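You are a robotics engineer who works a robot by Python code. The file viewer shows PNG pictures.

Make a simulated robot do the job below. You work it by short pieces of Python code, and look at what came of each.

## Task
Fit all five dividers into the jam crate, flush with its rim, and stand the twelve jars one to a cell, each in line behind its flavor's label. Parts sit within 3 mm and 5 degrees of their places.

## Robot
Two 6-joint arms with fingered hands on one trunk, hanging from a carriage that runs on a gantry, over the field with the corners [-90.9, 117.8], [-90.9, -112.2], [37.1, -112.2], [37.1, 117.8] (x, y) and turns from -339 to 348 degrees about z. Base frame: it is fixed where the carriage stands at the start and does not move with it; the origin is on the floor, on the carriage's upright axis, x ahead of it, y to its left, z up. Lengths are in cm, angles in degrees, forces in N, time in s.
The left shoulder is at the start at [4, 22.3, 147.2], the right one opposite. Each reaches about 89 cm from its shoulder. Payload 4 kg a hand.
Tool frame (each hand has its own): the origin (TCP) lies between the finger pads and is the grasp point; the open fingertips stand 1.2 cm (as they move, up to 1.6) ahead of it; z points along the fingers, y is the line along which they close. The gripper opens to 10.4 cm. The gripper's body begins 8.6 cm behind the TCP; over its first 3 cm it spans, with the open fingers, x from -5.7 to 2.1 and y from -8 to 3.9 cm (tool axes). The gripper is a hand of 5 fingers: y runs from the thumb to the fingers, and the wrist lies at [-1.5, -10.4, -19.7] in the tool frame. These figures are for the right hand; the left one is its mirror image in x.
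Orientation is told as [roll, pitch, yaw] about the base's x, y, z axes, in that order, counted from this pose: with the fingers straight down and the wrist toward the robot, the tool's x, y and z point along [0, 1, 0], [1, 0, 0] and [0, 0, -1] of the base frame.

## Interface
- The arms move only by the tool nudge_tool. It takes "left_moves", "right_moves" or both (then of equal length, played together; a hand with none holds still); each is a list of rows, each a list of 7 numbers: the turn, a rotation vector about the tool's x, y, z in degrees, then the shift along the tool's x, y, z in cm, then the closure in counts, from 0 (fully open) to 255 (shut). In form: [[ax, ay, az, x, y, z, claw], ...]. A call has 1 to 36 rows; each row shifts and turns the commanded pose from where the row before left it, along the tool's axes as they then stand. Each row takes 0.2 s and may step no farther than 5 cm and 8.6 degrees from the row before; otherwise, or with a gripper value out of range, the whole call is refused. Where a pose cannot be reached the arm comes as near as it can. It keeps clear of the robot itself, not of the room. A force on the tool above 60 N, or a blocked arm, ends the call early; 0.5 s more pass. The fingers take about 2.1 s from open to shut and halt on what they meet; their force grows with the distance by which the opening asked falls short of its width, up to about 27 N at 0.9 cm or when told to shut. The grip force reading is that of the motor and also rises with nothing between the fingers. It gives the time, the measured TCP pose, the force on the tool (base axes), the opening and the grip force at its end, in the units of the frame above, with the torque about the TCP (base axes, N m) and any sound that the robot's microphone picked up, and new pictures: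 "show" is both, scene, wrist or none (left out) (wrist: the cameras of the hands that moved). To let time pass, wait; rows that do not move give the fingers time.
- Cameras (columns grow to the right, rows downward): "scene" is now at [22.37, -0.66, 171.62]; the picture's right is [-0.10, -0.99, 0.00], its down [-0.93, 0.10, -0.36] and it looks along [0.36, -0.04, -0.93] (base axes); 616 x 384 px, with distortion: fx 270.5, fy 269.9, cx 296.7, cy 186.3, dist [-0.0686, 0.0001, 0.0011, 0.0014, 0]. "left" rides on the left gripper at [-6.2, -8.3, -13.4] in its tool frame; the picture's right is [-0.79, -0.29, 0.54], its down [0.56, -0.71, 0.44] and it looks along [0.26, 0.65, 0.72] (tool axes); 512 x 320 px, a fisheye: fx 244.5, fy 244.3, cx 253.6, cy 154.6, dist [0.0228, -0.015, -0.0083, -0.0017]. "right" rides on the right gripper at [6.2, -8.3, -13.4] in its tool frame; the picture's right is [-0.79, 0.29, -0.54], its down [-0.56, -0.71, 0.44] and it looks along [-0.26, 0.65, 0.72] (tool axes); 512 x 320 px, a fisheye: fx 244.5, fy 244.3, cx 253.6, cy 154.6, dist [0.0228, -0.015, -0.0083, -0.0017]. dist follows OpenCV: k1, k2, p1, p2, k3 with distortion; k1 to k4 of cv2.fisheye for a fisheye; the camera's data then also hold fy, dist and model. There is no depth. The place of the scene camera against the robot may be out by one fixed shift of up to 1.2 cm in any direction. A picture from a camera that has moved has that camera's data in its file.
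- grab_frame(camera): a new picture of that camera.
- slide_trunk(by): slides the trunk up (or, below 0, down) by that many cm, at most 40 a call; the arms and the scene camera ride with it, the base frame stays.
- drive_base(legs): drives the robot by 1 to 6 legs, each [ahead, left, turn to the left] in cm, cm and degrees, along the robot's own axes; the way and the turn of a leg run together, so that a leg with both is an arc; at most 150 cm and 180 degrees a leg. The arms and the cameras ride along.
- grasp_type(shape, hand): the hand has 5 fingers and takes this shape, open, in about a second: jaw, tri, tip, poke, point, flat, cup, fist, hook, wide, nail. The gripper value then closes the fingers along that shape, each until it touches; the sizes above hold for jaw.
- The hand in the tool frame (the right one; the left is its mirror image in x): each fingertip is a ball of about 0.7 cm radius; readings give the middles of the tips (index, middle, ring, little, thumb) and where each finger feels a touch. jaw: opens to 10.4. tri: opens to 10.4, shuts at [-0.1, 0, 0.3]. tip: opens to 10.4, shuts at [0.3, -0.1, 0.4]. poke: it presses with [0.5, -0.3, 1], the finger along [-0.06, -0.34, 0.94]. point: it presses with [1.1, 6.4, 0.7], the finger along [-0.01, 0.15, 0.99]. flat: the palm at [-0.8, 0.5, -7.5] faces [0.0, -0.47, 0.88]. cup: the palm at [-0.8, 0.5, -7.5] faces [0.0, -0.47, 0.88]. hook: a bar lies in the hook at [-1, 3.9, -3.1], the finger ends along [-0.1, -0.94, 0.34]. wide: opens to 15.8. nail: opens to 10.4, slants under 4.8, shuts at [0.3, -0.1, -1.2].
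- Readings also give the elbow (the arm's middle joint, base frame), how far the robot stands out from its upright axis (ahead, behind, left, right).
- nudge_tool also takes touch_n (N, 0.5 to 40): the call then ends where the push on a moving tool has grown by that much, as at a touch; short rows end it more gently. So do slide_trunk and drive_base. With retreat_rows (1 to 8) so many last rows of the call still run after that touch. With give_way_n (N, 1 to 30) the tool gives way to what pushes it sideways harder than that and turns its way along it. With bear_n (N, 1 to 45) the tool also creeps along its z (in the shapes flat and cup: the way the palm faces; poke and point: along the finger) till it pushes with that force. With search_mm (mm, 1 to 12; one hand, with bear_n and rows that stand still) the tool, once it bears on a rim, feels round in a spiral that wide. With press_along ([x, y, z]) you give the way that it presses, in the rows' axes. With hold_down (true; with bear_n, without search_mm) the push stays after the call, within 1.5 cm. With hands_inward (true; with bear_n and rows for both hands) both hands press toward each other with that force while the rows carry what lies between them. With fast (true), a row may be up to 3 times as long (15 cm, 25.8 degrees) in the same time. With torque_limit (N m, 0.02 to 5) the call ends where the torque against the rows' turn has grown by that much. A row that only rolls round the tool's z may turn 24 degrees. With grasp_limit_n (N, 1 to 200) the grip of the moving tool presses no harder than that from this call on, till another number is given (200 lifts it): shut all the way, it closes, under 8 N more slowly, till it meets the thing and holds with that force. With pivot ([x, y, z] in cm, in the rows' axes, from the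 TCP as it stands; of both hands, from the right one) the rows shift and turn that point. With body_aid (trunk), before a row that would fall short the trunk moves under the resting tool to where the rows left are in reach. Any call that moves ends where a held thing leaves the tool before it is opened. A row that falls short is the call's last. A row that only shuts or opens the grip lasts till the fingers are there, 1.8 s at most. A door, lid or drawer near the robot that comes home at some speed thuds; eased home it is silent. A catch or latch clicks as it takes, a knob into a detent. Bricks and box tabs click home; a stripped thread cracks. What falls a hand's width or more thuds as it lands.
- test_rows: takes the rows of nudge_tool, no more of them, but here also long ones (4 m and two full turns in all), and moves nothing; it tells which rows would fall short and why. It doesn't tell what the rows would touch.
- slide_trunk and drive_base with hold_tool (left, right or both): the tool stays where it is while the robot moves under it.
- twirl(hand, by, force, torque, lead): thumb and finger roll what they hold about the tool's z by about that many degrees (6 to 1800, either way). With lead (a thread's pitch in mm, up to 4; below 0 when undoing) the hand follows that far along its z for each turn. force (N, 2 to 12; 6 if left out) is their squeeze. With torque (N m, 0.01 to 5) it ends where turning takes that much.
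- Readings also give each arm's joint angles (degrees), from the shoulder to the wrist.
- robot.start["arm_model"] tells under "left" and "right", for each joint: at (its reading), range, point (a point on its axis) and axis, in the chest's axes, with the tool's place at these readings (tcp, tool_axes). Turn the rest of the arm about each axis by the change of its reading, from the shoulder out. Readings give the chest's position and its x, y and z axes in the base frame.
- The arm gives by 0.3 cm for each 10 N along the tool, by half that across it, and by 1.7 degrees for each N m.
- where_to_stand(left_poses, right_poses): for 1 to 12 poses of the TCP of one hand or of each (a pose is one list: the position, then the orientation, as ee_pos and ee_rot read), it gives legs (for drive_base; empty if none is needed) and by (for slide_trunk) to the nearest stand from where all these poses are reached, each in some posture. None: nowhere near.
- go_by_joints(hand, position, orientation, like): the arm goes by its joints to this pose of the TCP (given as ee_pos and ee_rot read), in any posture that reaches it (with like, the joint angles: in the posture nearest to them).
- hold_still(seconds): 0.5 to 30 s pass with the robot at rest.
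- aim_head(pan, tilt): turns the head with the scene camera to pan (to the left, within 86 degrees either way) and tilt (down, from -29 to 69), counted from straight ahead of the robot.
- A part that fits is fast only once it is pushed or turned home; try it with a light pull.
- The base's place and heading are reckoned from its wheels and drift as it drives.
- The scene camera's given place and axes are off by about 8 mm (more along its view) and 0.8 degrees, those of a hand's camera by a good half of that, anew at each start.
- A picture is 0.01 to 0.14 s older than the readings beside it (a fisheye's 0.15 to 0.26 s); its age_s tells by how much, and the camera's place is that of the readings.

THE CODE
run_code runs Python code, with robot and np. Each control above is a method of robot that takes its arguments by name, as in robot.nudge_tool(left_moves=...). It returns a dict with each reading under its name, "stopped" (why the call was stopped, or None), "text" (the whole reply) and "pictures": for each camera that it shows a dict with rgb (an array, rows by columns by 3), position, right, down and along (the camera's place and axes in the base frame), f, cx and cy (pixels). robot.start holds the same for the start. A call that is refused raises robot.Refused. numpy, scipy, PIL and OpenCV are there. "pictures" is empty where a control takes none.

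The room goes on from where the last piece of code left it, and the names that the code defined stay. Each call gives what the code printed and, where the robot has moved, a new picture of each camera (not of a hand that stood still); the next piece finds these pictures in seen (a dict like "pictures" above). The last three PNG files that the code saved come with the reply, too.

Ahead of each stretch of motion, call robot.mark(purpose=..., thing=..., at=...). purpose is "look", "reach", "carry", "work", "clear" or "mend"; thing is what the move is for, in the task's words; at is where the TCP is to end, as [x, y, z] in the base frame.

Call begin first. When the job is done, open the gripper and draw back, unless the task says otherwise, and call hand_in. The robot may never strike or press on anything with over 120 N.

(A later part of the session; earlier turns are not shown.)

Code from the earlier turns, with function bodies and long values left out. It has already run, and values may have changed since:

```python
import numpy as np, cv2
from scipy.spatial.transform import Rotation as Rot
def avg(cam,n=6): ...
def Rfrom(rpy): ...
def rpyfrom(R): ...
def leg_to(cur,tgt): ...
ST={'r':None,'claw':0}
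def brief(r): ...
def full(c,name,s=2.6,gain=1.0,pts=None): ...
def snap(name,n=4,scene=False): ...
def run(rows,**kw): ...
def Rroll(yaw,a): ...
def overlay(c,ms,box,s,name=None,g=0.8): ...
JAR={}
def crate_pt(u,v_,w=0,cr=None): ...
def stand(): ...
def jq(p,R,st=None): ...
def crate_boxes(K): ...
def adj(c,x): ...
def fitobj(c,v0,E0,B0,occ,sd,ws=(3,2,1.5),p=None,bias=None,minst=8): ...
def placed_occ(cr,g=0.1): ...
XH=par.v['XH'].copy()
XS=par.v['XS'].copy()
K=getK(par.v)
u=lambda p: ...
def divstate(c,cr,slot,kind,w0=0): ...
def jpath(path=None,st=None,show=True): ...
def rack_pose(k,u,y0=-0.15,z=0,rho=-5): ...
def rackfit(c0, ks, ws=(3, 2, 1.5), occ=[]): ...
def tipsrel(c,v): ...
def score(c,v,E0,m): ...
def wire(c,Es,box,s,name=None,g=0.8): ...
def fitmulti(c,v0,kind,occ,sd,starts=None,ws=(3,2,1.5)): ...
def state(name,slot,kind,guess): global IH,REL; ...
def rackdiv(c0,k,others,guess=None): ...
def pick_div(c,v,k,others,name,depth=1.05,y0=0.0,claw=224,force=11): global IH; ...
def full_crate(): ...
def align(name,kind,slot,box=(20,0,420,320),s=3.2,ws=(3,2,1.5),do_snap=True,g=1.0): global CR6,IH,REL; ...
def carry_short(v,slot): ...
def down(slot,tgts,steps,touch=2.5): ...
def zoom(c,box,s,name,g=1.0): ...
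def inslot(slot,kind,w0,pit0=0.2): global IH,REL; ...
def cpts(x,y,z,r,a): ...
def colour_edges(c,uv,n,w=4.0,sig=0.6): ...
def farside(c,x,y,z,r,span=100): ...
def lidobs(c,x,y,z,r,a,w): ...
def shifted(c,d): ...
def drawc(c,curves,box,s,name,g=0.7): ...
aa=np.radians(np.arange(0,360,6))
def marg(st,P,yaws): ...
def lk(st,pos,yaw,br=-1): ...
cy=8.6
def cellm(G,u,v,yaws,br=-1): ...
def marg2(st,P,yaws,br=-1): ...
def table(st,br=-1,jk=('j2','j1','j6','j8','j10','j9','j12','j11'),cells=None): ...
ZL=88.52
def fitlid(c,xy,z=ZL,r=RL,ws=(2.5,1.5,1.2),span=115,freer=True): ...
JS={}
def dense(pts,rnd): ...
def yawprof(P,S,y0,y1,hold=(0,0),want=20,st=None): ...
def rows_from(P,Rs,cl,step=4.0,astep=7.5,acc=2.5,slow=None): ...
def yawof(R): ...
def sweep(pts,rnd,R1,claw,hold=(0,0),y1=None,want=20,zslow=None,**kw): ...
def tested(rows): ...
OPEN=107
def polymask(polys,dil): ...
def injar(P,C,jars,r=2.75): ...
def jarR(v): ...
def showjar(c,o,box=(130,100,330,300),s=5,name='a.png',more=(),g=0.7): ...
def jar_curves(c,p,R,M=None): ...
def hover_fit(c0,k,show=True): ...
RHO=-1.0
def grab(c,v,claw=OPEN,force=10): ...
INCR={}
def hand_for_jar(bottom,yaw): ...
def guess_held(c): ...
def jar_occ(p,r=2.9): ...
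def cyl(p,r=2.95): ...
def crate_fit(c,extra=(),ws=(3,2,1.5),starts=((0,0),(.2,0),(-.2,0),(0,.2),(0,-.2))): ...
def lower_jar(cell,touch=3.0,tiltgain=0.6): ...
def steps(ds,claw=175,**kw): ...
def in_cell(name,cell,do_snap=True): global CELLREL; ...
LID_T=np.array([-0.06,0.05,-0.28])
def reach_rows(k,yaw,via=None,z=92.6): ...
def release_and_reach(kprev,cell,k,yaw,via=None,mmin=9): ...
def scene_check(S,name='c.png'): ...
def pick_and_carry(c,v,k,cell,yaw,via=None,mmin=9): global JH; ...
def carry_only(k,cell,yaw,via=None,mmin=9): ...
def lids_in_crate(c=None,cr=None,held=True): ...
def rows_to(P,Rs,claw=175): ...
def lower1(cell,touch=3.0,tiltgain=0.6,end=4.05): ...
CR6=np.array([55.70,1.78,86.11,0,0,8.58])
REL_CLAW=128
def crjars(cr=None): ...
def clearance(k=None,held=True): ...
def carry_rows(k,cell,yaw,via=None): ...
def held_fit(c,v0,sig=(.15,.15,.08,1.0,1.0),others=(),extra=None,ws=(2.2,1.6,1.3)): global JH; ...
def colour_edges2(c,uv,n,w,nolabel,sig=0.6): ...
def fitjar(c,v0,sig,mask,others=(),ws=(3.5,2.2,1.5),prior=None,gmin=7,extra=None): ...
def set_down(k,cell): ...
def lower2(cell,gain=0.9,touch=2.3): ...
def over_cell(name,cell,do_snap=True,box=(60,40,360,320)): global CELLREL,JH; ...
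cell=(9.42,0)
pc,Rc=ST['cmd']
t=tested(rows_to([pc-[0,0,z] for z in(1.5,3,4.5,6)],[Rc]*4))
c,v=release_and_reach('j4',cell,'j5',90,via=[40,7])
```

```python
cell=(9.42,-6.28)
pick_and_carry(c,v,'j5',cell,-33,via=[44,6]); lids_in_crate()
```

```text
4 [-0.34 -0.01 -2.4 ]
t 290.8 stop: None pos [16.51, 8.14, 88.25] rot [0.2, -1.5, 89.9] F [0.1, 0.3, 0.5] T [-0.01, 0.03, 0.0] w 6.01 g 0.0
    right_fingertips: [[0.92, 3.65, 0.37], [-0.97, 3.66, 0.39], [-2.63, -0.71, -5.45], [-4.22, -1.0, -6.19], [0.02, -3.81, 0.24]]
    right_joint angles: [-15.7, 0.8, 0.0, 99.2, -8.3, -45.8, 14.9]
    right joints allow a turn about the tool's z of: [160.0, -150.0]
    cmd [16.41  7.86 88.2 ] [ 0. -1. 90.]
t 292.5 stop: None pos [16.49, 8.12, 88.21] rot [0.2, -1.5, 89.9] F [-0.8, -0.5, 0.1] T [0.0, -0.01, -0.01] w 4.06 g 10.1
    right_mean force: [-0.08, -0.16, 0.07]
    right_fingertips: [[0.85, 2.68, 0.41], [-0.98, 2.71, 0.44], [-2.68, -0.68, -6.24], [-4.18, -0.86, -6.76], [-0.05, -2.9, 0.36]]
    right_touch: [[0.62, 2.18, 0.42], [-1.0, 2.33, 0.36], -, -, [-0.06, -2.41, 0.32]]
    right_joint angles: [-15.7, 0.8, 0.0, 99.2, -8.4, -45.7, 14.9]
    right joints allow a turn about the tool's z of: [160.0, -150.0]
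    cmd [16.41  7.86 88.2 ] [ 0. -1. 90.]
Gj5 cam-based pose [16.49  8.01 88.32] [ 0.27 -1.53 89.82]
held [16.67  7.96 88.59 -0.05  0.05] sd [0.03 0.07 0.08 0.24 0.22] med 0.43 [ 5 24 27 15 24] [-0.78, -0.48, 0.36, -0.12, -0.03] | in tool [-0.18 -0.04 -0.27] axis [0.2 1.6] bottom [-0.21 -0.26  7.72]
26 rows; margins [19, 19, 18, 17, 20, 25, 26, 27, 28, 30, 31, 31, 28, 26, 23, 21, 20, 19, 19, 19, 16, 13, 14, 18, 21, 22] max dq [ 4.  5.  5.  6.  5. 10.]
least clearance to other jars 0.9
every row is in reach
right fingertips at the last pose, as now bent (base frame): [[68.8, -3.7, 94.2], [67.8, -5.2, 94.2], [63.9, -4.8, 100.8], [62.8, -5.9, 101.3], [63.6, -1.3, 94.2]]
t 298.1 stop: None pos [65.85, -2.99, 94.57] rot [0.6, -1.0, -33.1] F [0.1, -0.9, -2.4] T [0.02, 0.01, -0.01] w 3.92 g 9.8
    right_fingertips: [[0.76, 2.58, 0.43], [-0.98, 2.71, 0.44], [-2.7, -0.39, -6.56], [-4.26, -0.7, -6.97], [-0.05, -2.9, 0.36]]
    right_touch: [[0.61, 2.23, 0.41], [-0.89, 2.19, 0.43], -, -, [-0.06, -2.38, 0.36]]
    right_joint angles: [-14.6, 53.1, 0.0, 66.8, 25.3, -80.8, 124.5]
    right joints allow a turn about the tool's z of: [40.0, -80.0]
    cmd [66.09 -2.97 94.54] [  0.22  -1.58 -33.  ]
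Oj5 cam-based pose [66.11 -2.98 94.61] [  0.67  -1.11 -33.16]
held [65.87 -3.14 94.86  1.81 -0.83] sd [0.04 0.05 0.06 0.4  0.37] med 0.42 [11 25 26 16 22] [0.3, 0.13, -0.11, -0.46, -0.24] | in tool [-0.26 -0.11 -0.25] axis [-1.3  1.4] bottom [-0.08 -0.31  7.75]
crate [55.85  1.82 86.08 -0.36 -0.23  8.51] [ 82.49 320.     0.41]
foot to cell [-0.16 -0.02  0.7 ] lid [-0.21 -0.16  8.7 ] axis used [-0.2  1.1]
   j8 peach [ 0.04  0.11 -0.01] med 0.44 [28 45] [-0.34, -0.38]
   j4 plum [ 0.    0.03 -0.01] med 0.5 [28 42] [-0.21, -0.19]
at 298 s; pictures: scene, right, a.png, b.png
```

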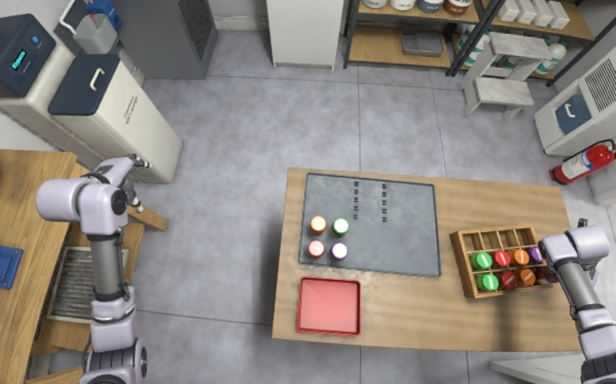

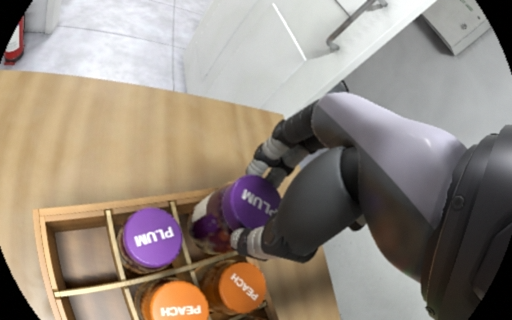

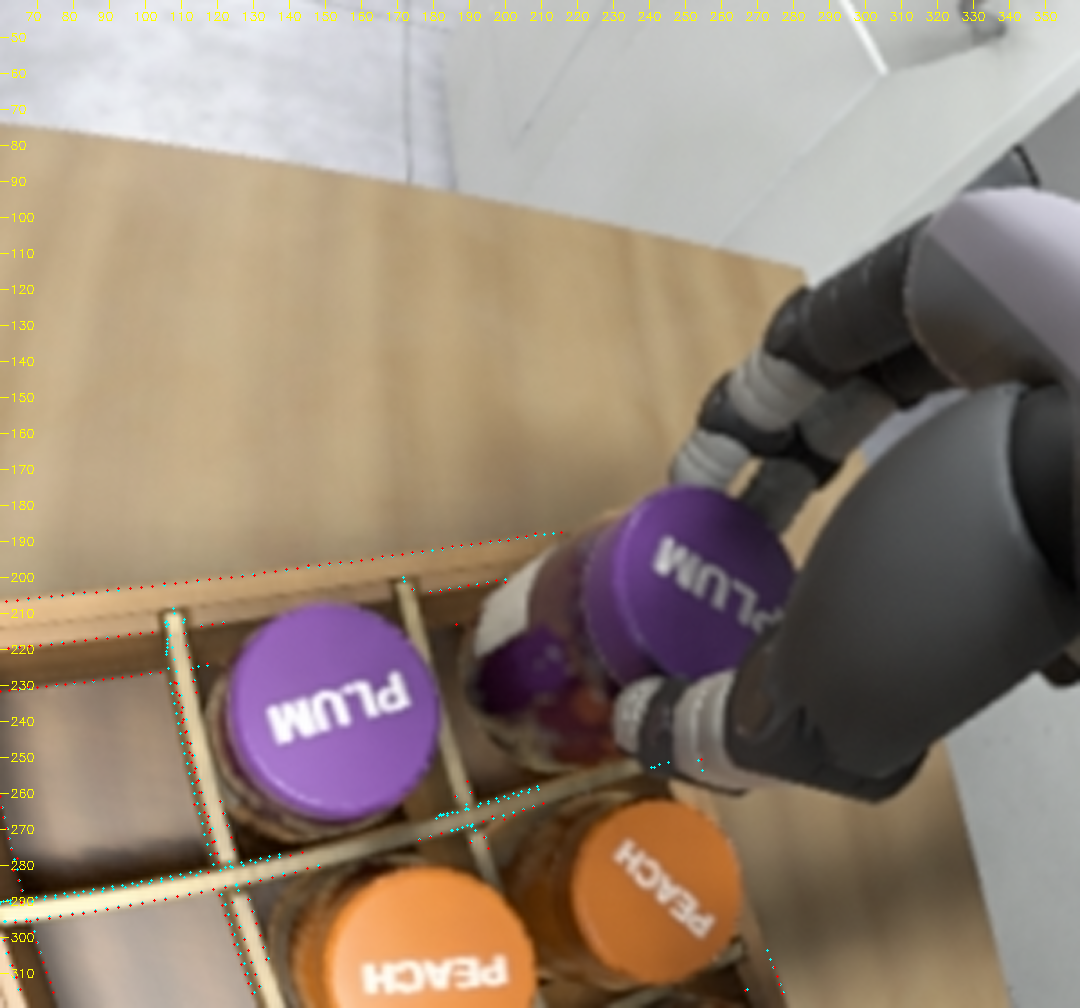

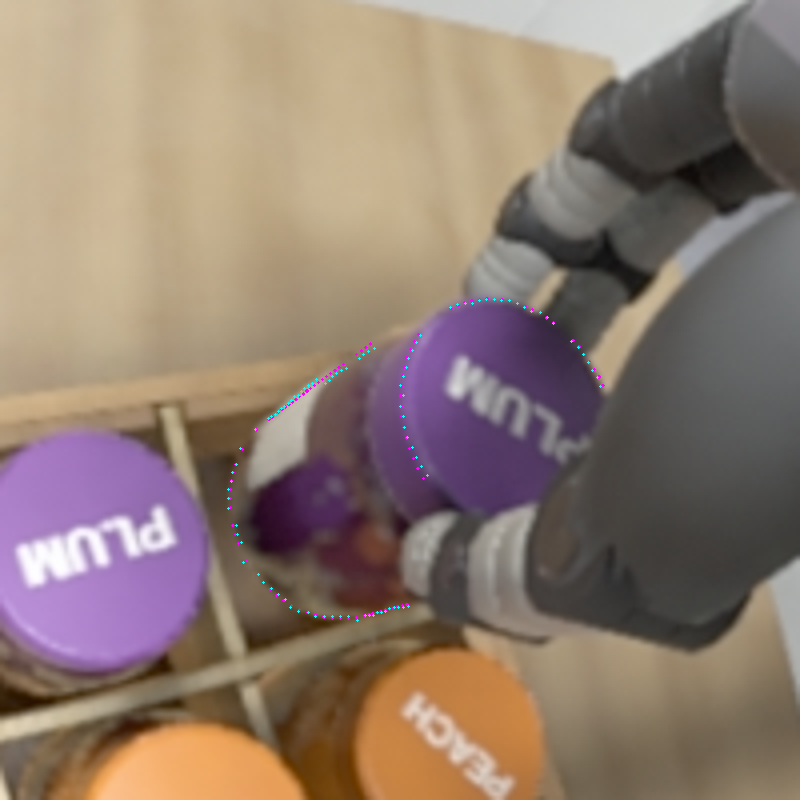

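```python
def set_down(k,cell,tg=0.4):
    b,t=CELLREL; assert abs(b[:2]).max()<0.45 and abs(t[:2]).max()<0.45 and abs((t-b)[:2]).max()<0.33 and 0.3<b[2]<1.4
    pc,Rc=ST['cmd']; tt=robot.test_rows(right_moves=rows_to([pc-[0,0,z] for z in(1.5,3,4.5,6)],[Rc]*4))['text']; assert 'every row is in reach' in tt
    r=lower1(cell,tiltgain=tg); b,t=in_cell('I'+k,cell); assert not r['stopped'] and abs(t[:2]).max()<0.35 and 3.4<t[2]<4.5
    lower2(cell); b,t=in_cell('F'+k,cell); lids_in_crate(); return b,t
set_down('j5',cell,0.3)
```

```text
t 300.7 stop: None pos [66.08, -2.76, 89.9] rot [0.3, -1.3, -33.1] F [-0.4, 0.5, -1.3] T [0.05, -0.05, -0.02] w 3.95 g 10.1
    right_fingertips: [[0.74, 2.76, 0.35], [-0.98, 2.71, 0.44], [-2.7, -0.39, -6.56], [-4.26, -0.7, -6.97], [-0.05, -2.9, 0.36]]
    right_touch: [[0.59, 2.14, 0.41], [-0.9, 2.31, 0.37], -, -, [-0.24, -2.4, 0.33]]
    right_joint angles: [-3.0, 44.9, 0.0, 50.1, 15.0, -73.9, 118.0]
    right joints allow a turn about the tool's z of: [20.0, -90.0]
    cmd [66.26 -2.86 89.78] [ -0.07  -1.7  -33.  ]
Ij5 cam-based pose [66.23 -2.92 89.87] [  0.31  -1.25 -33.15]
lid in tool [-0.29 -0.1  -0.24] 0.39 [ 0  7  0 16 20] crate [55.69  1.77 85.88 -0.08 -0.28  8.49] [ 77.54 341.     0.45]
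foot to cell [ 0.09 -0.01 -3.84] lid [ 0.07 -0.06  4.16]
t 302.3 stop: stopped in row 5 (right hand): the force on the tool changed by as much as was asked; the commanded pose now lies on the row's line, as far along as the tool got pos [66.16, -2.83, 88.91] rot [0.3, -1.4, -33.1] F [-0.2, 0.5, -1.5] T [0.0, -0.03, 0.0] w 3.98 g 9.8
    right_fingertips: [[0.74, 2.76, 0.35], [-0.98, 2.71, 0.44], [-2.7, -0.39, -6.56], [-4.26, -0.7, -6.97], [-0.08, -2.93, 0.32]]
    right_touch: [[0.6, 2.15, 0.41], [-0.94, 2.2, 0.38], -, -, [-0.19, -2.48, 0.27]]
    right_joint angles: [-0.6, 43.6, 0.0, 46.3, 13.1, -72.0, 117.2]
    right joints allow a turn about the tool's z of: [10.0, -80.0]
    stopped in row 5 (right hand): the force on the tool changed by as much as was asked; the commanded pose now lies on the row's line, as far along as the tool got
    cmd [66.19 -2.83 88.91] [ -0.07  -1.7  -33.  ]
Fj5 cam-based pose [66.18 -2.72 88.91] [  0.33  -1.28 -33.14]
lid in tool [-0.27 -0.08 -0.23] 0.47 [ 0  4  0 16 20] crate [55.73  1.8  86.02 -0.11 -0.21  8.5 ] [ 95.62 335.     0.56]
foot to cell [ 0.05  0.18 -4.92] lid [0.01 0.12 3.08]
   j8 peach [ 0.12  0.11 -0.01] med 0.41 [22 27] [-0.45, -0.41]
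   j4 plum [ 0.01  0.15 -0.  ] med 0.31 [18 44] [-0.33, 0.09]
at 302 s; pictures: scene, right, a.png
```

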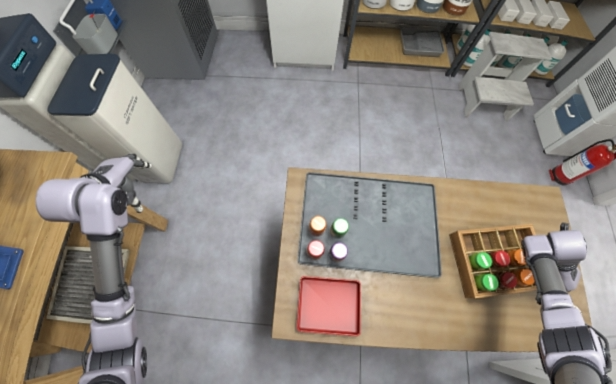

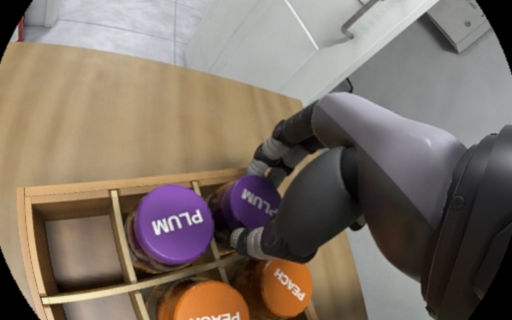

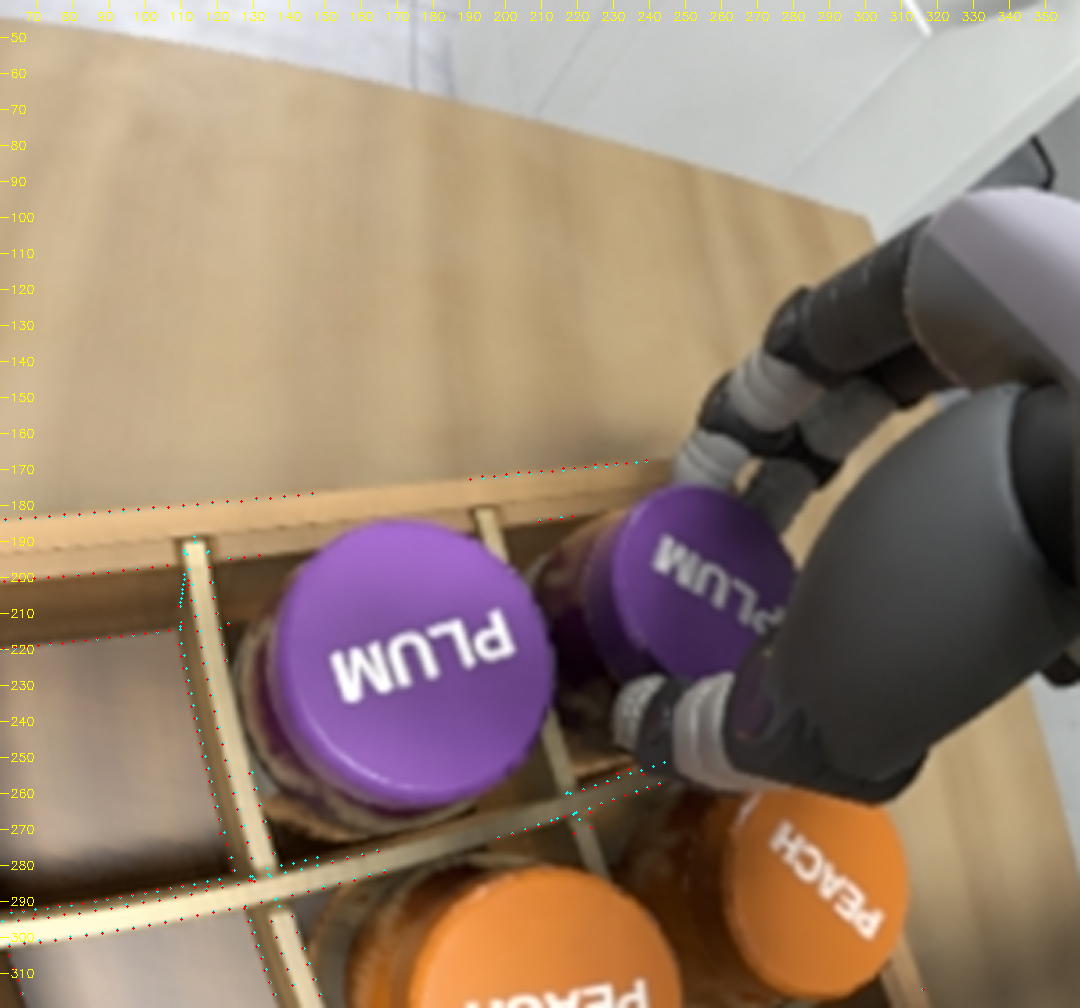

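```python
G=np.array(np.meshgrid(np.arange(-20,38,2.),np.arange(-75,-15,2.),np.arange(75,166,7.5),[142,147.1,152],indexing='ij')).reshape(4,-1).T
PAIRS=[('j9',(-9.42,6.28)),('j12',(-3.14,6.28)),('j11',(3.14,6.28)),('j10',(9.42,6.28))]
py=[cy+d for d in(-45,-35,-25,25,35,45,55,65)]
mc=np.array([cellm(G,u,v_,py+([cy-10,cy,cy+12] if u<-9 else [])).max(0) for k,(u,v_) in PAIRS]).min(0)
mj=np.array([np.max([np.minimum(lk(G,[*JAR[k][:2],88.3],y),lk(G,[*JAR[k][:2],98],y)) for y in np.arange(60,181,7.5)],0) for k,c_ in PAIRS]).min(0)
s=np.minimum(mc,mj)
for z in(142,147.1,152):
    o=[i for i in np.argsort(-s) if G[i,3]==z][:8]
    for i in o: print(G[i],round(mc[i]),round(mj[i]))
```

```text
[ 10. -57. 120. 142.] 12 14
[ 18.  -57.  127.5 142. ] 12 17
[ 18.  -55.  127.5 142. ] 11 13
[ 12. -59. 120. 142.] 13 11
[ 12. -61. 120. 142.] 13 11
[ 12. -57. 120. 142.] 15 10
[ 12. -55. 120. 142.] 10 10
[ 24. -59. 135. 142.] 10 12
[ 24.  -53.  135.  147.1] 14 15
[ 16.  -57.  127.5 147.1] 14 15
[  6.  -51.  120.  147.1] 13 14
[ 18.  -55.  127.5 147.1] 13 13
[ 14.  -57.  127.5 147.1] 12 15
[ 14.  -51.  127.5 147.1] 13 12
[ 14.  -49.  127.5 147.1] 12 12
[  8.  -53.  120.  147.1] 12 14
[ 20. -49. 135. 152.] 16 15
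[ 10.  -47.  127.5 152. ] 14 17
[ 18. -47. 135. 152.] 14 15
[ 16. -53. 135. 152.] 14 22
[ 20. -51. 135. 152.] 13 13
[  8.  -45.  127.5 152. ] 13 17
[  8.  -47.  127.5 152. ] 13 17
[ 16. -47. 135. 152.] 13 19
at 302 s; pictures: none, as the robot has not moved
```

```python
from scipy.optimize import differential_evolution
PJ=np.array([[*JAR[k][:2],z] for k,c_ in PAIRS for z in(88.2,99)]); PC=np.array([[*crate_pt(*c_,0)[:2],z] for k,c_ in PAIRS for z in(88.8,99)])
yj=np.arange(90,186,7.5); yc=np.array([cy+d for d in(-40,-30,-24,24,30,38,46)])
def f(s):
    st=[*s,147.15]; a=marg2(st,PJ,yj)[0].reshape(4,2,-1).min(1).max(1); b=marg2(st,PC,yc)[0].reshape(4,2,-1).min(1).max(1)
    return -min(a.min(),b.min())-0.03*(a.mean()+b.mean())
r_=differential_evolution(f,[(-5,30),(-65,-40),(105,145)],maxiter=25,popsize=8,seed=1,polish=False); print(r_.x.round(1),-r_.fun)
SB=np.r_[r_.x,147.15]
yw=np.arange(-35,196,10)
table(SB,-1,jk=[k for k,c_ in PAIRS],cells=[c_ for k,c_ in PAIRS])
table([6,-51,120,147.15],-1,jk=[k for k,c_ in PAIRS],cells=[c_ for k,c_ in PAIRS])
```

```text
[ 19.5 -54.7 130.5] 15.96326495495249
[ 19.5 -54.7 130.5 147.2] -1
         -35  -25  -15   -5    5   15   25   35   45   55   65   75   85   95  105  115  125  135  145  155  165  175  185  195
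j9         .    .    .    .    .    .    .    .    .    3    5    6    7    9   12   15   18   21   24   27   30   27   17    .
j12        .    .    .    .    .    .    .    .    .    .  -11  -11  -10   -9   -8   -6   -3    0    4    8   11   14   16   18
j11        .    .    .    .    .    .    .    .    .    .    .    .   -4    2    4    6    9   12   15   18   11    .    .    .
j10        .    .    .    .    .    .   -5   -6   -7   -7   -7   -6   -5   -3   -1    2    6   10   14   19   22   24   26   27
-9,+6     -4   -1    2    6   10   15   21   28   30   26   22   17   12    7    3  -13    .    .    .   -8   -3    2    6   10
-3,+6      2    5    8   13   18   24   24   20   16   12    6   -3    .    .    .    .    .    .    .   -6   -1    3    .    .
+3,+6      8   13   17   21   20   17   13    9    4    .    .    .    .    .    .    .    .  -10   -4    .    .    .    .    .
+9,+6      .    .   14   17   14   11    7    2   -5    .    .    .    .    .    .  -15    .    .    .    .    .    .    .    .
[  6.  -51.  120.  147.2] -1
         -35  -25  -15   -5    5   15   25   35   45   55   65   75   85   95  105  115  125  135  145  155  165  175  185  195
j9         .    .    .    .   -9    0    0   -1   -1    0    1    2    5    7   11   15   19   23   26   29   31   33   29   24
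j12        .    .    .    .  -15  -16  -18  -19  -19  -20  -20  -19  -18  -17  -14  -11   -7   -3    2    6   10   13   16   17
j11        .    .    .    .    .    .    .   -8   -8   -8   -7   -6   -5   -3   -1    3    6   10   14   17   20   22   23   16
j10       -7   -4   -5   -7   -8  -10  -11  -12  -12  -12  -12  -11   -9   -6   -2    2    7   13   18   22   25   27   27   21
-9,+6      3    6   10   14   20   26   29   26   22   18   13    9    6    4   -4    .    .   -6   -2    3    7    .    .    .
-3,+6      8   13   17   22   26   23   20   17   13    9    5    3    2    .    .   -9   -4    0    .    .    .    .    .    .
+3,+6      .    .    9   20   21   18   15   12    9    6    4    4   -4    .   -4    .    .    .    .    .    .    .    .    .
+9,+6      .    .    .    .   -3   11   14   12   10    8    8    3    .    .    .    .    .    .    .    .    .    .    .    .
at 302 s; pictures: none, as the robot has not moved
```

```python
yc=np.array([cy+d for d in(24,30,38)])
def mm(s):
    st=[*s,147.15]; a=marg2(st,PJ,yj)[0].reshape(4,2,-1).min(1).max(1); b=marg2(st,PC,yc)[0].reshape(4,2,-1).min(1).max(1); return a,b
def f(s):
    a,b=mm(s); return -min(a.min(),b.min())-0.03*(a.mean()+b.mean())
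r_=differential_evolution(f,[(-10,25),(-65,-35),(100,140)],maxiter=30,popsize=8,seed=1,polish=False); print(r_.x.round(1),-r_.fun)
SB=np.r_[r_.x,147.15]
for d in([0,0,0],[1.5,0,0],[-1.5,0,0],[0,1.5,0],[0,-1.5,0],[0,0,1.5],[0,0,-1.5]): print(d,[x.round().astype(int).tolist() for x in mm(SB[:3]+d)])
table(SB,-1,jk=[k for k,c_ in PAIRS],cells=[c_ for k,c_ in PAIRS])
for p in PC[4:]: print(p.round(1),jq(p,Rfrom([0,0,33]),SB))
for p,y in zip(PJ,[115,115,180,180,150,150,145,145]): print(p.round(1),jq(p,Rfrom([0,0,y]),SB))
```

```text
[ 12.  -56.6 122.3] 16.05117125009594
[0, 0, 0] [[28, 15, 15, 26], [31, 24, 18, 15]]
[1.5, 0, 0] [[25, 12, 11, 23], [33, 26, 19, 16]]
[-1.5, 0, 0] [[30, 17, 18, 28], [31, 22, 16, 12]]
[0, 1.5, 0] [[28, 13, 16, 25], [30, 22, 15, 12]]
[0, -1.5, 0] [[27, 16, 11, 27], [32, 26, 20, 11]]
[0, 0, 1.5] [[30, 17, 18, 28], [30, 21, 14, 12]]
[0, 0, -1.5] [[25, 12, 11, 23], [34, 27, 21, 16]]
[ 12.  -56.6 122.3 147.2] -1
         -35  -25  -15   -5    5   15   25   35   45   55   65   75   85   95  105  115  125  135  145  155  165  175  185  195
j9         .    .    .    .    .    .    .    .    .    3    4    5    7    9   12   15   18   21   24   27   25   15    .    .
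j12        .    .    .    .    .    .    .    .    .  -13  -13  -13  -12  -10   -8   -6   -3    1    4    8   11   14   16   17
j11        .    .    .    .    .    .    .    .    .    .    .    .   -1    1    3    5    8   11   14   13    .    .    .    .
j10        .    .    .    .    .    .   -6   -7   -7   -7   -7   -6   -4   -2    1    4    8   12   17   20   23   25   26   25
-9,+6      .    7   10   14   18   23   29   35   32   29   26   22   19   16   13   10    7    7    8   11    .    .    .    .
-3,+6      .    .   10   20   24   30   30   27   24   21   18   15   12   10    8    4    4    6    .    .    .    .    .    .
+3,+6      .    .    .    1   15   23   24   21   18   15   13   11    9    7    4    5    .    .    .    .    .    .    .    .
+9,+6      .    .    .    .    .    .    8   14   16   14   12   11    .    .    .    .    .    .    .    .    .    .    .    .
Traceback (most recent call last):
  File "code165", line 10, in <module>
    for p in PC[4:]: print(p.round(1),jq(p,Rfrom([0,0,33]),SB))
                                      ~~^^^^^^^^^^^^^^^^^^^^^^
  File "code43", line 8, in jq
    Q,m=fastik('right',*torel(st or stand(),p,R),it=20); return Q[0].round(0),round(m[0])
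                              ^^^^^^^^^^^^^
ValueError: The truth value of an array with more than one element is ambiguous. Use a.any() or a.all()
at 302 s; pictures: none, as the robot has not moved
```

```python
SB=[12.0,-56.4,122.4,147.15]
pc,Rc=ST['cmd']
robot.mark(purpose='clear',thing='plum jar',at=[float(a) for a in pc+[-1.5,0.3,7]])
run([[0]*6+[REL_CLAW]]*2); INCR['j5']=cell
rows=sweep([pc+[0,0,4],pc+[-1.5,0.3,7]],[1.5],Rroll(-27,RHO),([0,3,7],[REL_CLAW,REL_CLAW,115]),hold=(2,0),step=2.5,acc=1.5); t=tested(rows); assert 'every row is in reach' in t
run(rows)
stA=stand(); leg=leg_to(np.array(stA[:3]),np.array(SB[:3])); print(leg)
pA,RA=ST['cmd']; rA=ST['r']
robot.mark(purpose='reach',thing='mint jar',at=[float(a) for a in np.r_[JAR['j9'][:2],88.2]])
r=robot.drive_base(legs=[leg]); ST['r']=r; brief(r); print(stand(),r['robot x, y, heading'],r['left_ee_pos'])
SBs=avg('scene',6); full(SBs,'a.png')
```

```text
t 303.8 stop: None pos [66.17, -2.83, 88.91] rot [0.3, -1.3, -33.1] F [0.1, 0.0, -0.1] T [-0.01, 0.01, -0.01] w 5.15 g 0.1
    right_mean force: [0.09, 0.02, -0.31]
    right_fingertips: [[0.96, 3.32, 0.39], [-1.04, 3.31, 0.46], [-2.62, -0.63, -5.62], [-4.19, -0.88, -6.29], [0.08, -3.38, 0.22]]
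    right_joint angles: [-0.6, 43.5, 0.0, 46.3, 13.1, -72.0, 117.2]
    right joints allow a turn about the tool's z of: [10.0, -80.0]
    cmd [66.19 -2.83 88.91] [ -0.07  -1.7  -33.  ]
5 rows; margins [28, 27, 24, 20, 18] max dq [6. 4. 8. 4. 3. 3.]
every row is in reach
right fingertips at the last pose, as now bent (base frame): [[68.0, -3.1, 95.5], [67.1, -4.8, 95.5], [62.8, -4.4, 101.4], [61.8, -5.8, 102.1], [61.6, -0.9, 95.5]]
t 305.4 stop: None pos [64.49, -2.27, 95.84] rot [0.5, -0.6, -27.1] F [1.2, 0.0, -1.0] T [-0.02, -0.01, 0.0] w 5.59 g 0.1
    right_fingertips: [[0.89, 3.6, 0.43], [-1.03, 3.66, 0.47], [-2.6, -0.63, -5.47], [-4.23, -0.95, -6.23], [-0.01, -3.54, 0.3]]
    right_joint angles: [-21.0, 56.3, 0.0, 74.9, 27.4, -79.9, 125.4]
    right joints allow a turn about the tool's z of: [50.0, -70.0]
    cmd [64.69 -2.53 95.91] [ -0.  -1. -27.]
[-25.73328155492278, -8.612372367894299, 22.007009401312246]
t 307.6 stop: None pos [64.37, 0.66, 95.79] rot [0.5, -0.7, -4.9] F [0.8, 0.8, 0.4] T [-0.02, -0.03, 0.05] w 5.59 g 0.2
    right_fingertips: [[0.89, 3.6, 0.43], [-1.03, 3.66, 0.47], [-2.6, -0.63, -5.47], [-4.23, -0.95, -6.23], [-0.01, -3.54, 0.3]]
    right_joint angles: [-20.9, 56.3, 0.0, 74.8, 27.4, -79.9, 125.4]
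[12.0, -56.6, np.float64(122.60785433259097), 147.26] [11.92, -56.02, 122.6] [-46.6, -32.4, 111.1]
at 308 s; pictures: scene, right, left, a.png
```

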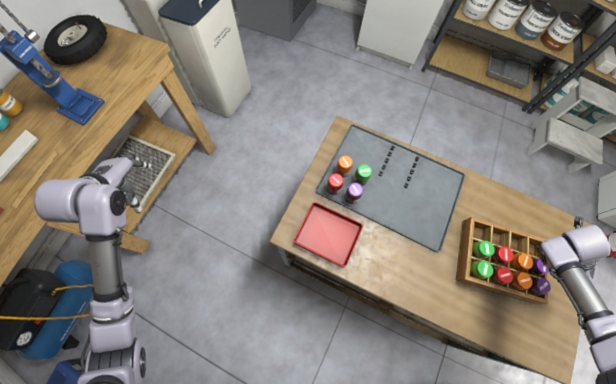

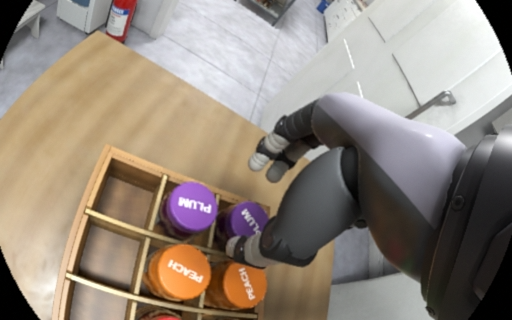

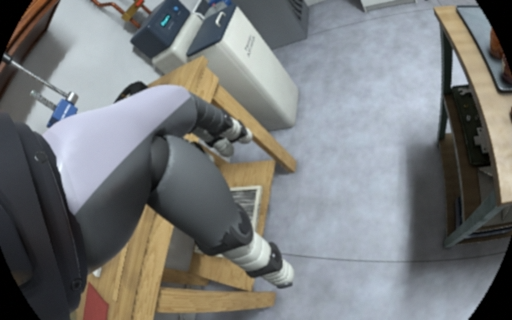

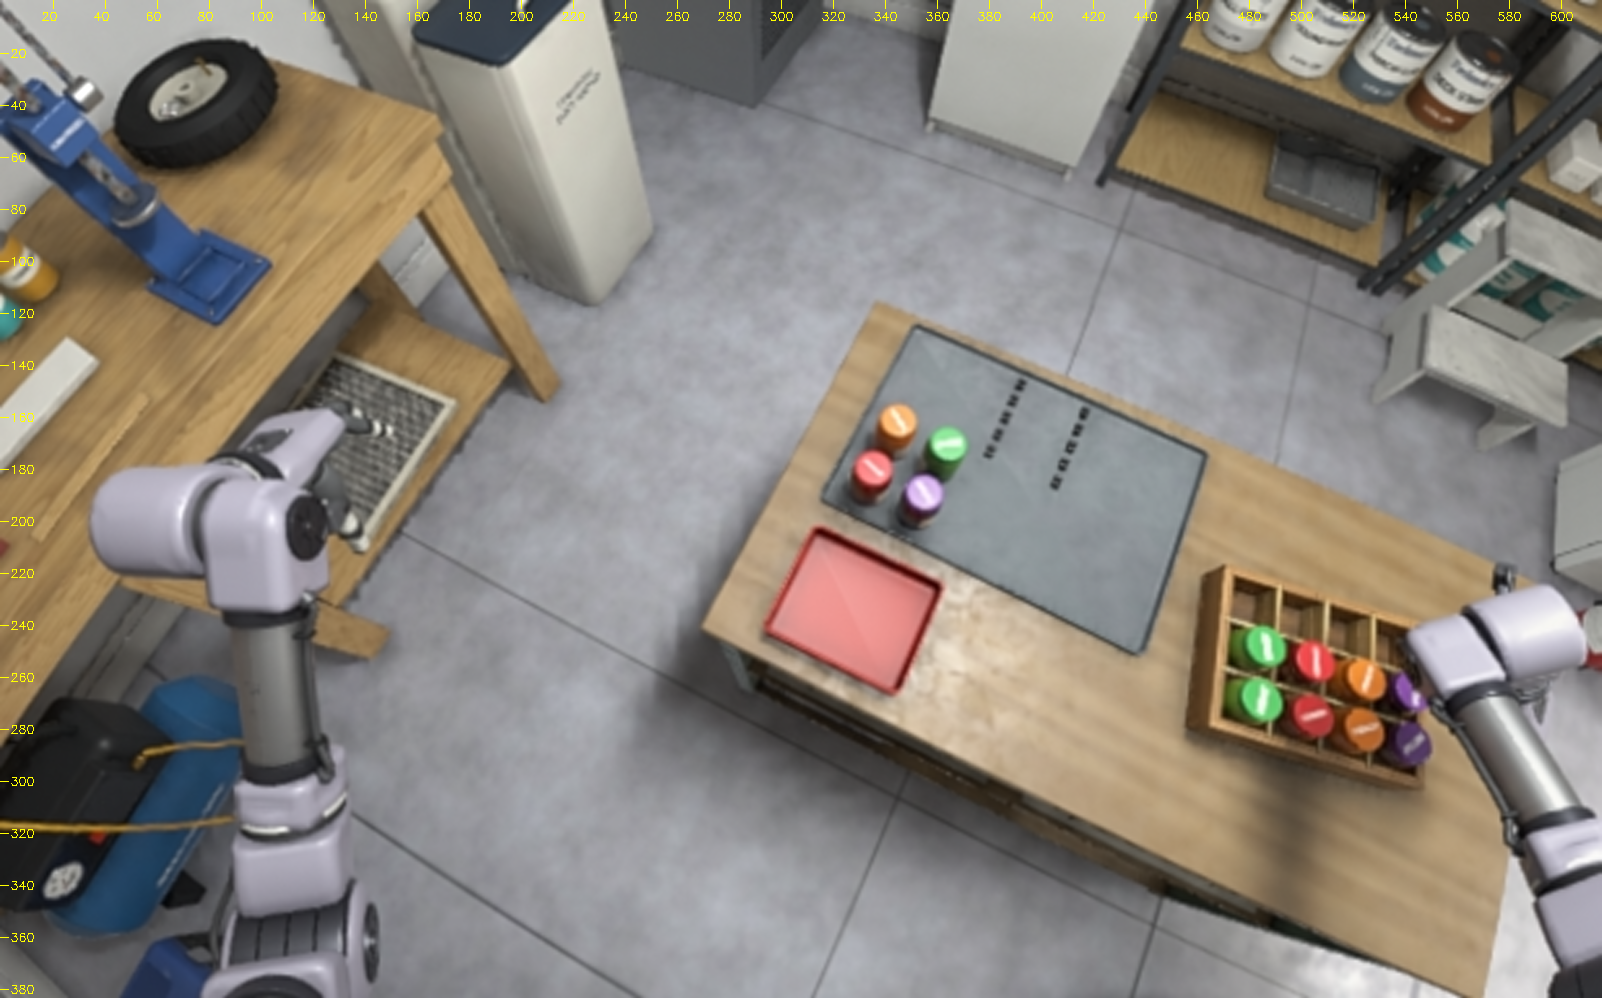

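```python
print(ST['r']['left_wrist_force'],ST['r']['stopped'])
stB=stand(); dth=stB[2]-stA[2]; Rz=Rot.from_euler('z',dth,degrees=True).as_matrix()
pB=np.r_[stB[:2],0]+Rz@(pA-np.r_[stA[:2],0]); RB=Rz@RA; ST['cmd']=(pB,RB)
print(pB.round(2),rpyfrom(RB).round(2),'offset A',Rz@(np.array(rA['right_ee_pos'])-pA),'offset B',np.array(ST['r']['right_ee_pos'])-pB)
c0=snap('B0'); c=adj(c0,XH)
cr=CR6.copy()
for w in(8,5,3):
    cr,sd,m,q=fitobj(c,cr,full_crate(),crate_boxes(K),[cyl(j,3.3) for j in crjars(cr)]+placed_occ(cr,0.0),[1,1,.15,.15,.15,1],ws=(w,),p=np.r_[cr[:2],86.11,0,0,cr[5]]); print(cr.round(2),np.round(q,2))
CR6A=CR6.copy(); CR6=np.r_[cr[:2],86.11,0,0,cr[5]]
cr,m,q=crate_fit(c); print(cr.round(2),np.round(q,2)); overlay(c,[m],(30,100,330,320),4,'a.png',g=0.9); ST['c']=c; ST['crv']=cr
lids_in_crate(held=False)
crs=scene_check(SBs)
cS=adj(SBs,XS)
for k in JAR:
    o=fitlid(cS,JAR[k][:2]+[0.08,0.2],ws=(3.5,2.5,1.5,1.2)); print(k,o.round(2),'shift',(o[:2]-JS[k][:2]).round(2)); JS[k+'B']=o
drawc(cS,[(cpts(*JS[k+'B'][:2],ZL,2.35,aa),(0,0,255)) for k in JAR],(310,140,390,210),9,'b.png',1.0)
```

```text
[0.6, 0.5, 0.6] None
[64.25  0.58 95.91] [-0.   -1.   -4.79] offset A [-0.28111584  0.16452842 -0.07      ] offset B [ 0.12224648  0.08042438 -0.12      ]
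B0 cam-based pose [64.39  0.79 95.71] [ 0.5  -0.6  -4.89]
[55.81  1.85 85.92  0.13 -0.11  8.54] [1209.7   472.      7.58]
[55.8   1.86 85.96 -0.02 -0.12  8.54] [815.08 469.     0.91]
[55.8   1.87 85.91 -0.01 -0.27  8.59] [130.72 471.     0.36]
[55.79  1.87 85.93 -0.05 -0.26  8.59] [ 88.68 505.     0.35]
   j1 peach [ 0.18 -0.18 -0.  ] med 0.27 [29 45] [-0.13, -0.04]
   j8 peach [ 0.09  0.07 -0.  ] med 0.25 [25 27] [-0.14, -0.1]
   j4 plum [ 0.05  0.14 -0.01] med 0.36 [29 45] [-0.16, -0.32]
   j5 plum [ 0.05  0.13 -0.  ] med 0.36 [17 22] [0.0, -0.17]
crate [55.71  1.49 86.11 -0.    0.    8.49] [ 80.46 308.     0.34]
j3 mint [0.12 0.3 ] [2.35 0.14]
j6 mint [0.14 0.12] [2.4  0.21]
j2 cherry [-0.06  0.24] [2.34 0.24]
j7 cherry [0.18 0.08] [2.39 0.24]
j1 peach [ 0.21 -0.14] [2.35 0.15]
j8 peach [0.17 0.15] [2.36 0.22]
j4 plum [0.12 0.42] [2.41 0.51]
j5 plum [0.03 0.28] [2.33 0.39]
j11 [-4.84  8.91  2.32  0.13 41.  ] shift [-0.19 -0.01]
j9 [ 2.74  7.66  2.04  0.82 41.  ] shift [ 0.19 -1.01]
j12 [-5.01  1.21  2.23  0.11 41.  ] shift [-0.09  0.09]
j10 [ 2.09  0.97  2.21  0.17 41.  ] shift [-0.2   0.07]
at 308 s; pictures: a.png, c.png, b.png
```

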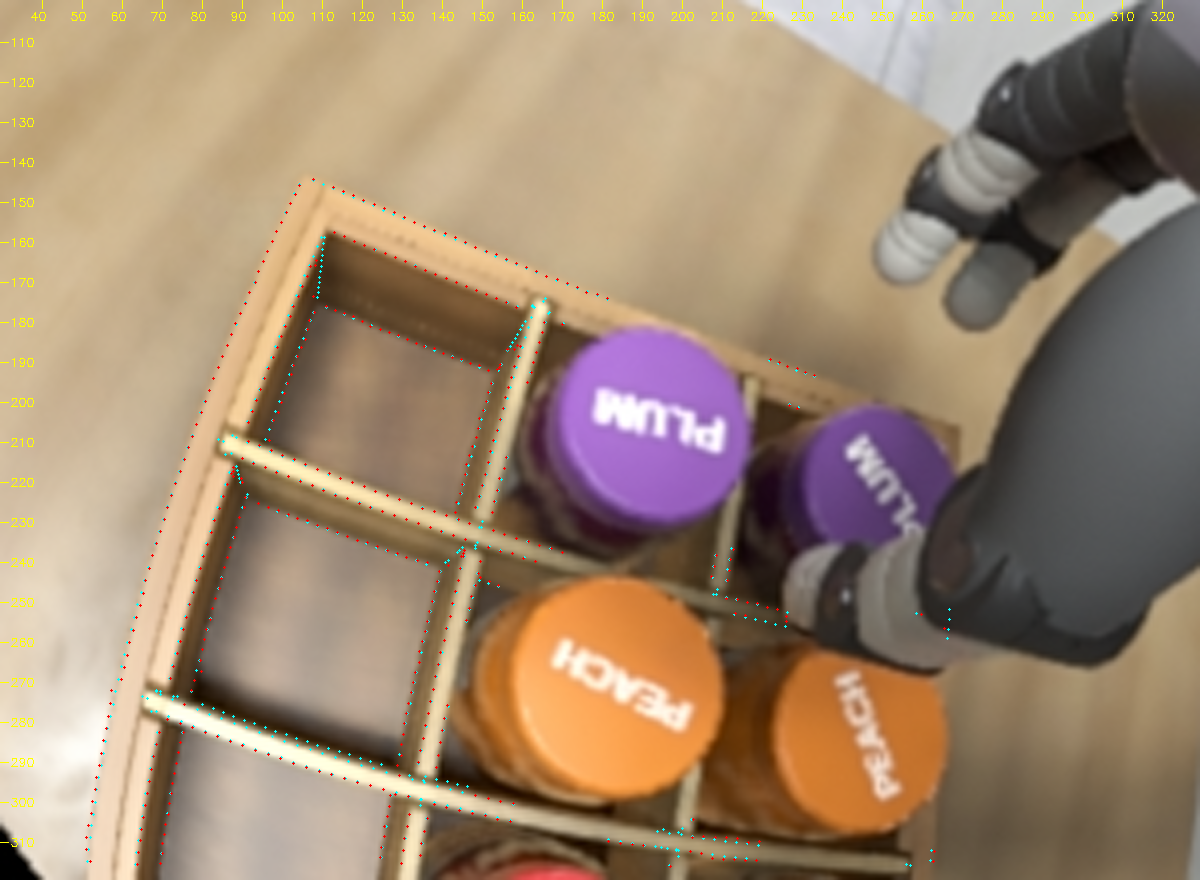

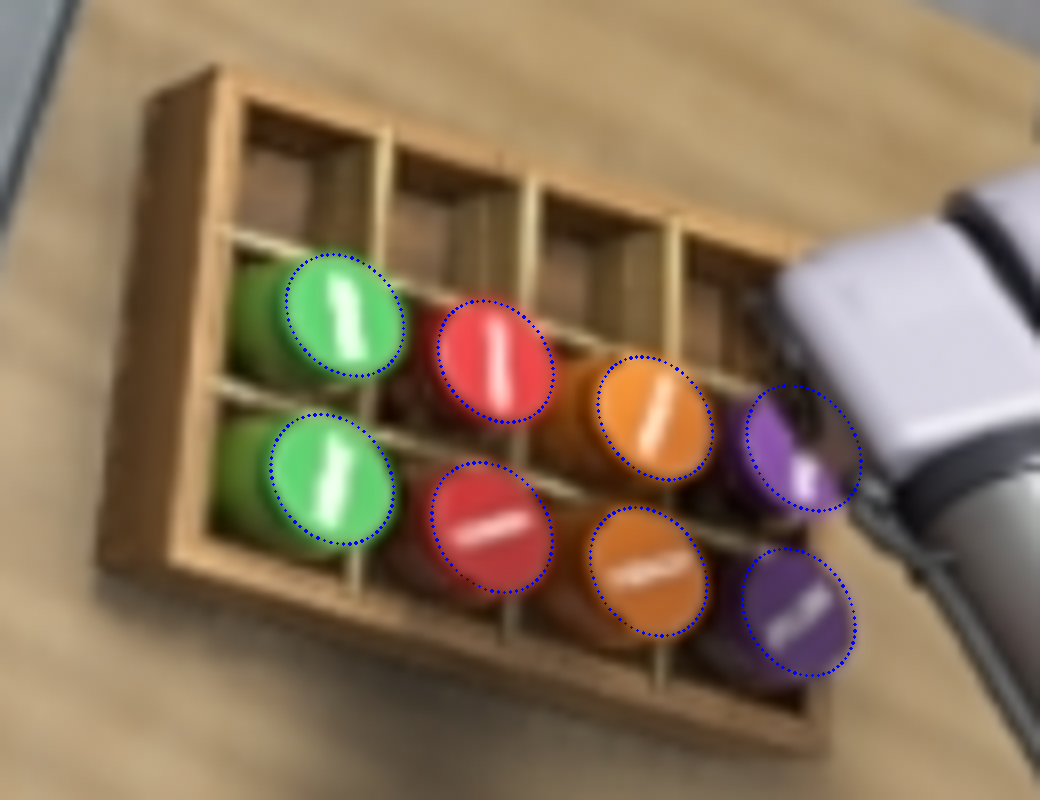

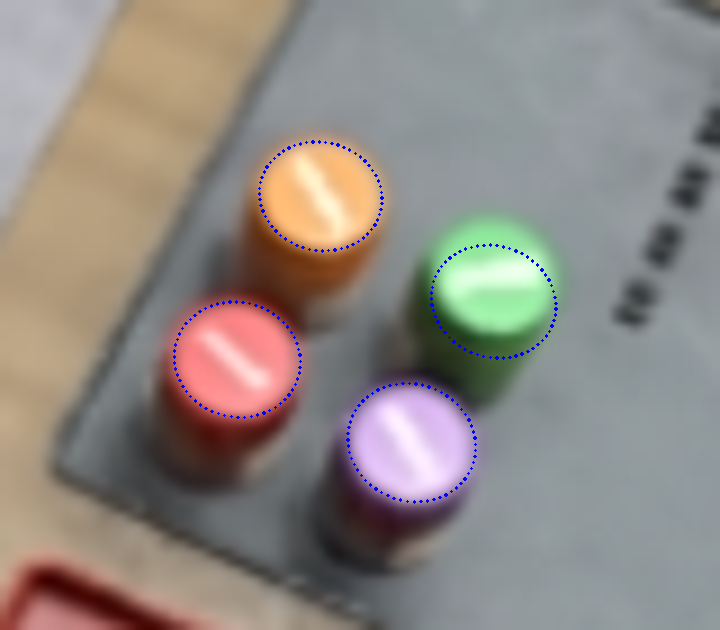

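```python
CR6=np.array([55.73,1.8,86.08,0,0,8.57])
for k in JAR: JAR[k]=JAR[k]+[-0.08,0.02,0]
k='j9'; Rh=Rroll(118,RHO); ph=np.r_[JAR[k][:2]-(Rh@LID_T)[:2],90.6]
rows=sweep([[38,8.5,94.2],np.r_[ph[:2],92.6],ph],[12,(5,1.6)],Rh,([0,10],[115,OPEN]),hold=(0,1.0),zslow=(0.1,4,2.0,2.0),acc=(2.2,1.8))
t=tested(rows); assert 'every row is in reach' in t and ST['m'].min()>9
robot.mark(purpose='reach',thing='mint jar',at=[float(a) for a in np.r_[JAR[k][:2],88.2]])
run(rows+[[0]*6+[OPEN]]); c0=snap('H'+k,scene=True); c,v=hover_fit(c0,k)
scene_check(SHj9)
```

```text
20 rows; margins [20, 22, 26, 30, 34, 36, 38, 41, 43, 46, 45, 39, 34, 30, 26, 23, 20, 17, 16, 16] max dq [3. 4. 4. 6. 3. 8.]
every row is in reach
right fingertips at the last pose, as now bent (base frame): [[-0.1, 11.4, 90.6], [1.5, 12.4, 90.6], [5.0, 9.2, 96.4], [6.6, 9.6, 97.1], [4.0, 5.5, 90.5]]
t 312.1 stop: None pos [2.44, 8.74, 90.83] rot [-0.2, -1.5, 117.7] F [-0.7, -1.5, 1.0] T [-0.01, 0.0, 0.01] w 5.98 g 0.1
    right_fingertips: [[0.83, 3.72, 0.4], [-0.94, 3.71, 0.48], [-2.6, -0.63, -5.47], [-4.23, -0.95, -6.23], [-0.03, -3.82, 0.31]]
    right_joint angles: [20.3, -0.9, 0.0, 63.8, -5.7, -46.0, 7.4]
    right joints allow a turn about the tool's z of: [80.0, -70.0]
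    cmd [ 2.36  8.42 90.6 ] [  0.  -1. 118.]
Hj9 cam-based pose [ 2.53  8.7  90.89] [ -0.26  -1.44 117.72]
j9 [ 2.3   8.5  88.59 -0.    0.02] med 0.28 [ 8 28  3 11 39] [-0.49, 0.36, 0.64, -0.18, -0.03] lid in tool [ 0.31 -0.12  2.29]
crate [55.73  1.52 86.08 -0.    0.    8.44] [ 59.09 296.     0.36]
j3 mint [0.13 0.28] [2.35 0.17]
j6 mint [0.14 0.07] [2.38 0.23]
j2 cherry [-0.08  0.22] [2.34 0.22]
j7 cherry [0.16 0.01] [2.38 0.2 ]
j1 peach [ 0.19 -0.07] [2.35 0.18]
j8 peach [0.12 0.18] [2.36 0.17]
j4 plum [-0.07  0.17] [2.34 0.16]
j5 plum [-0.01  0.16] [2.34 0.21]
at 312 s; pictures: scene, right, a.png, c.png
```

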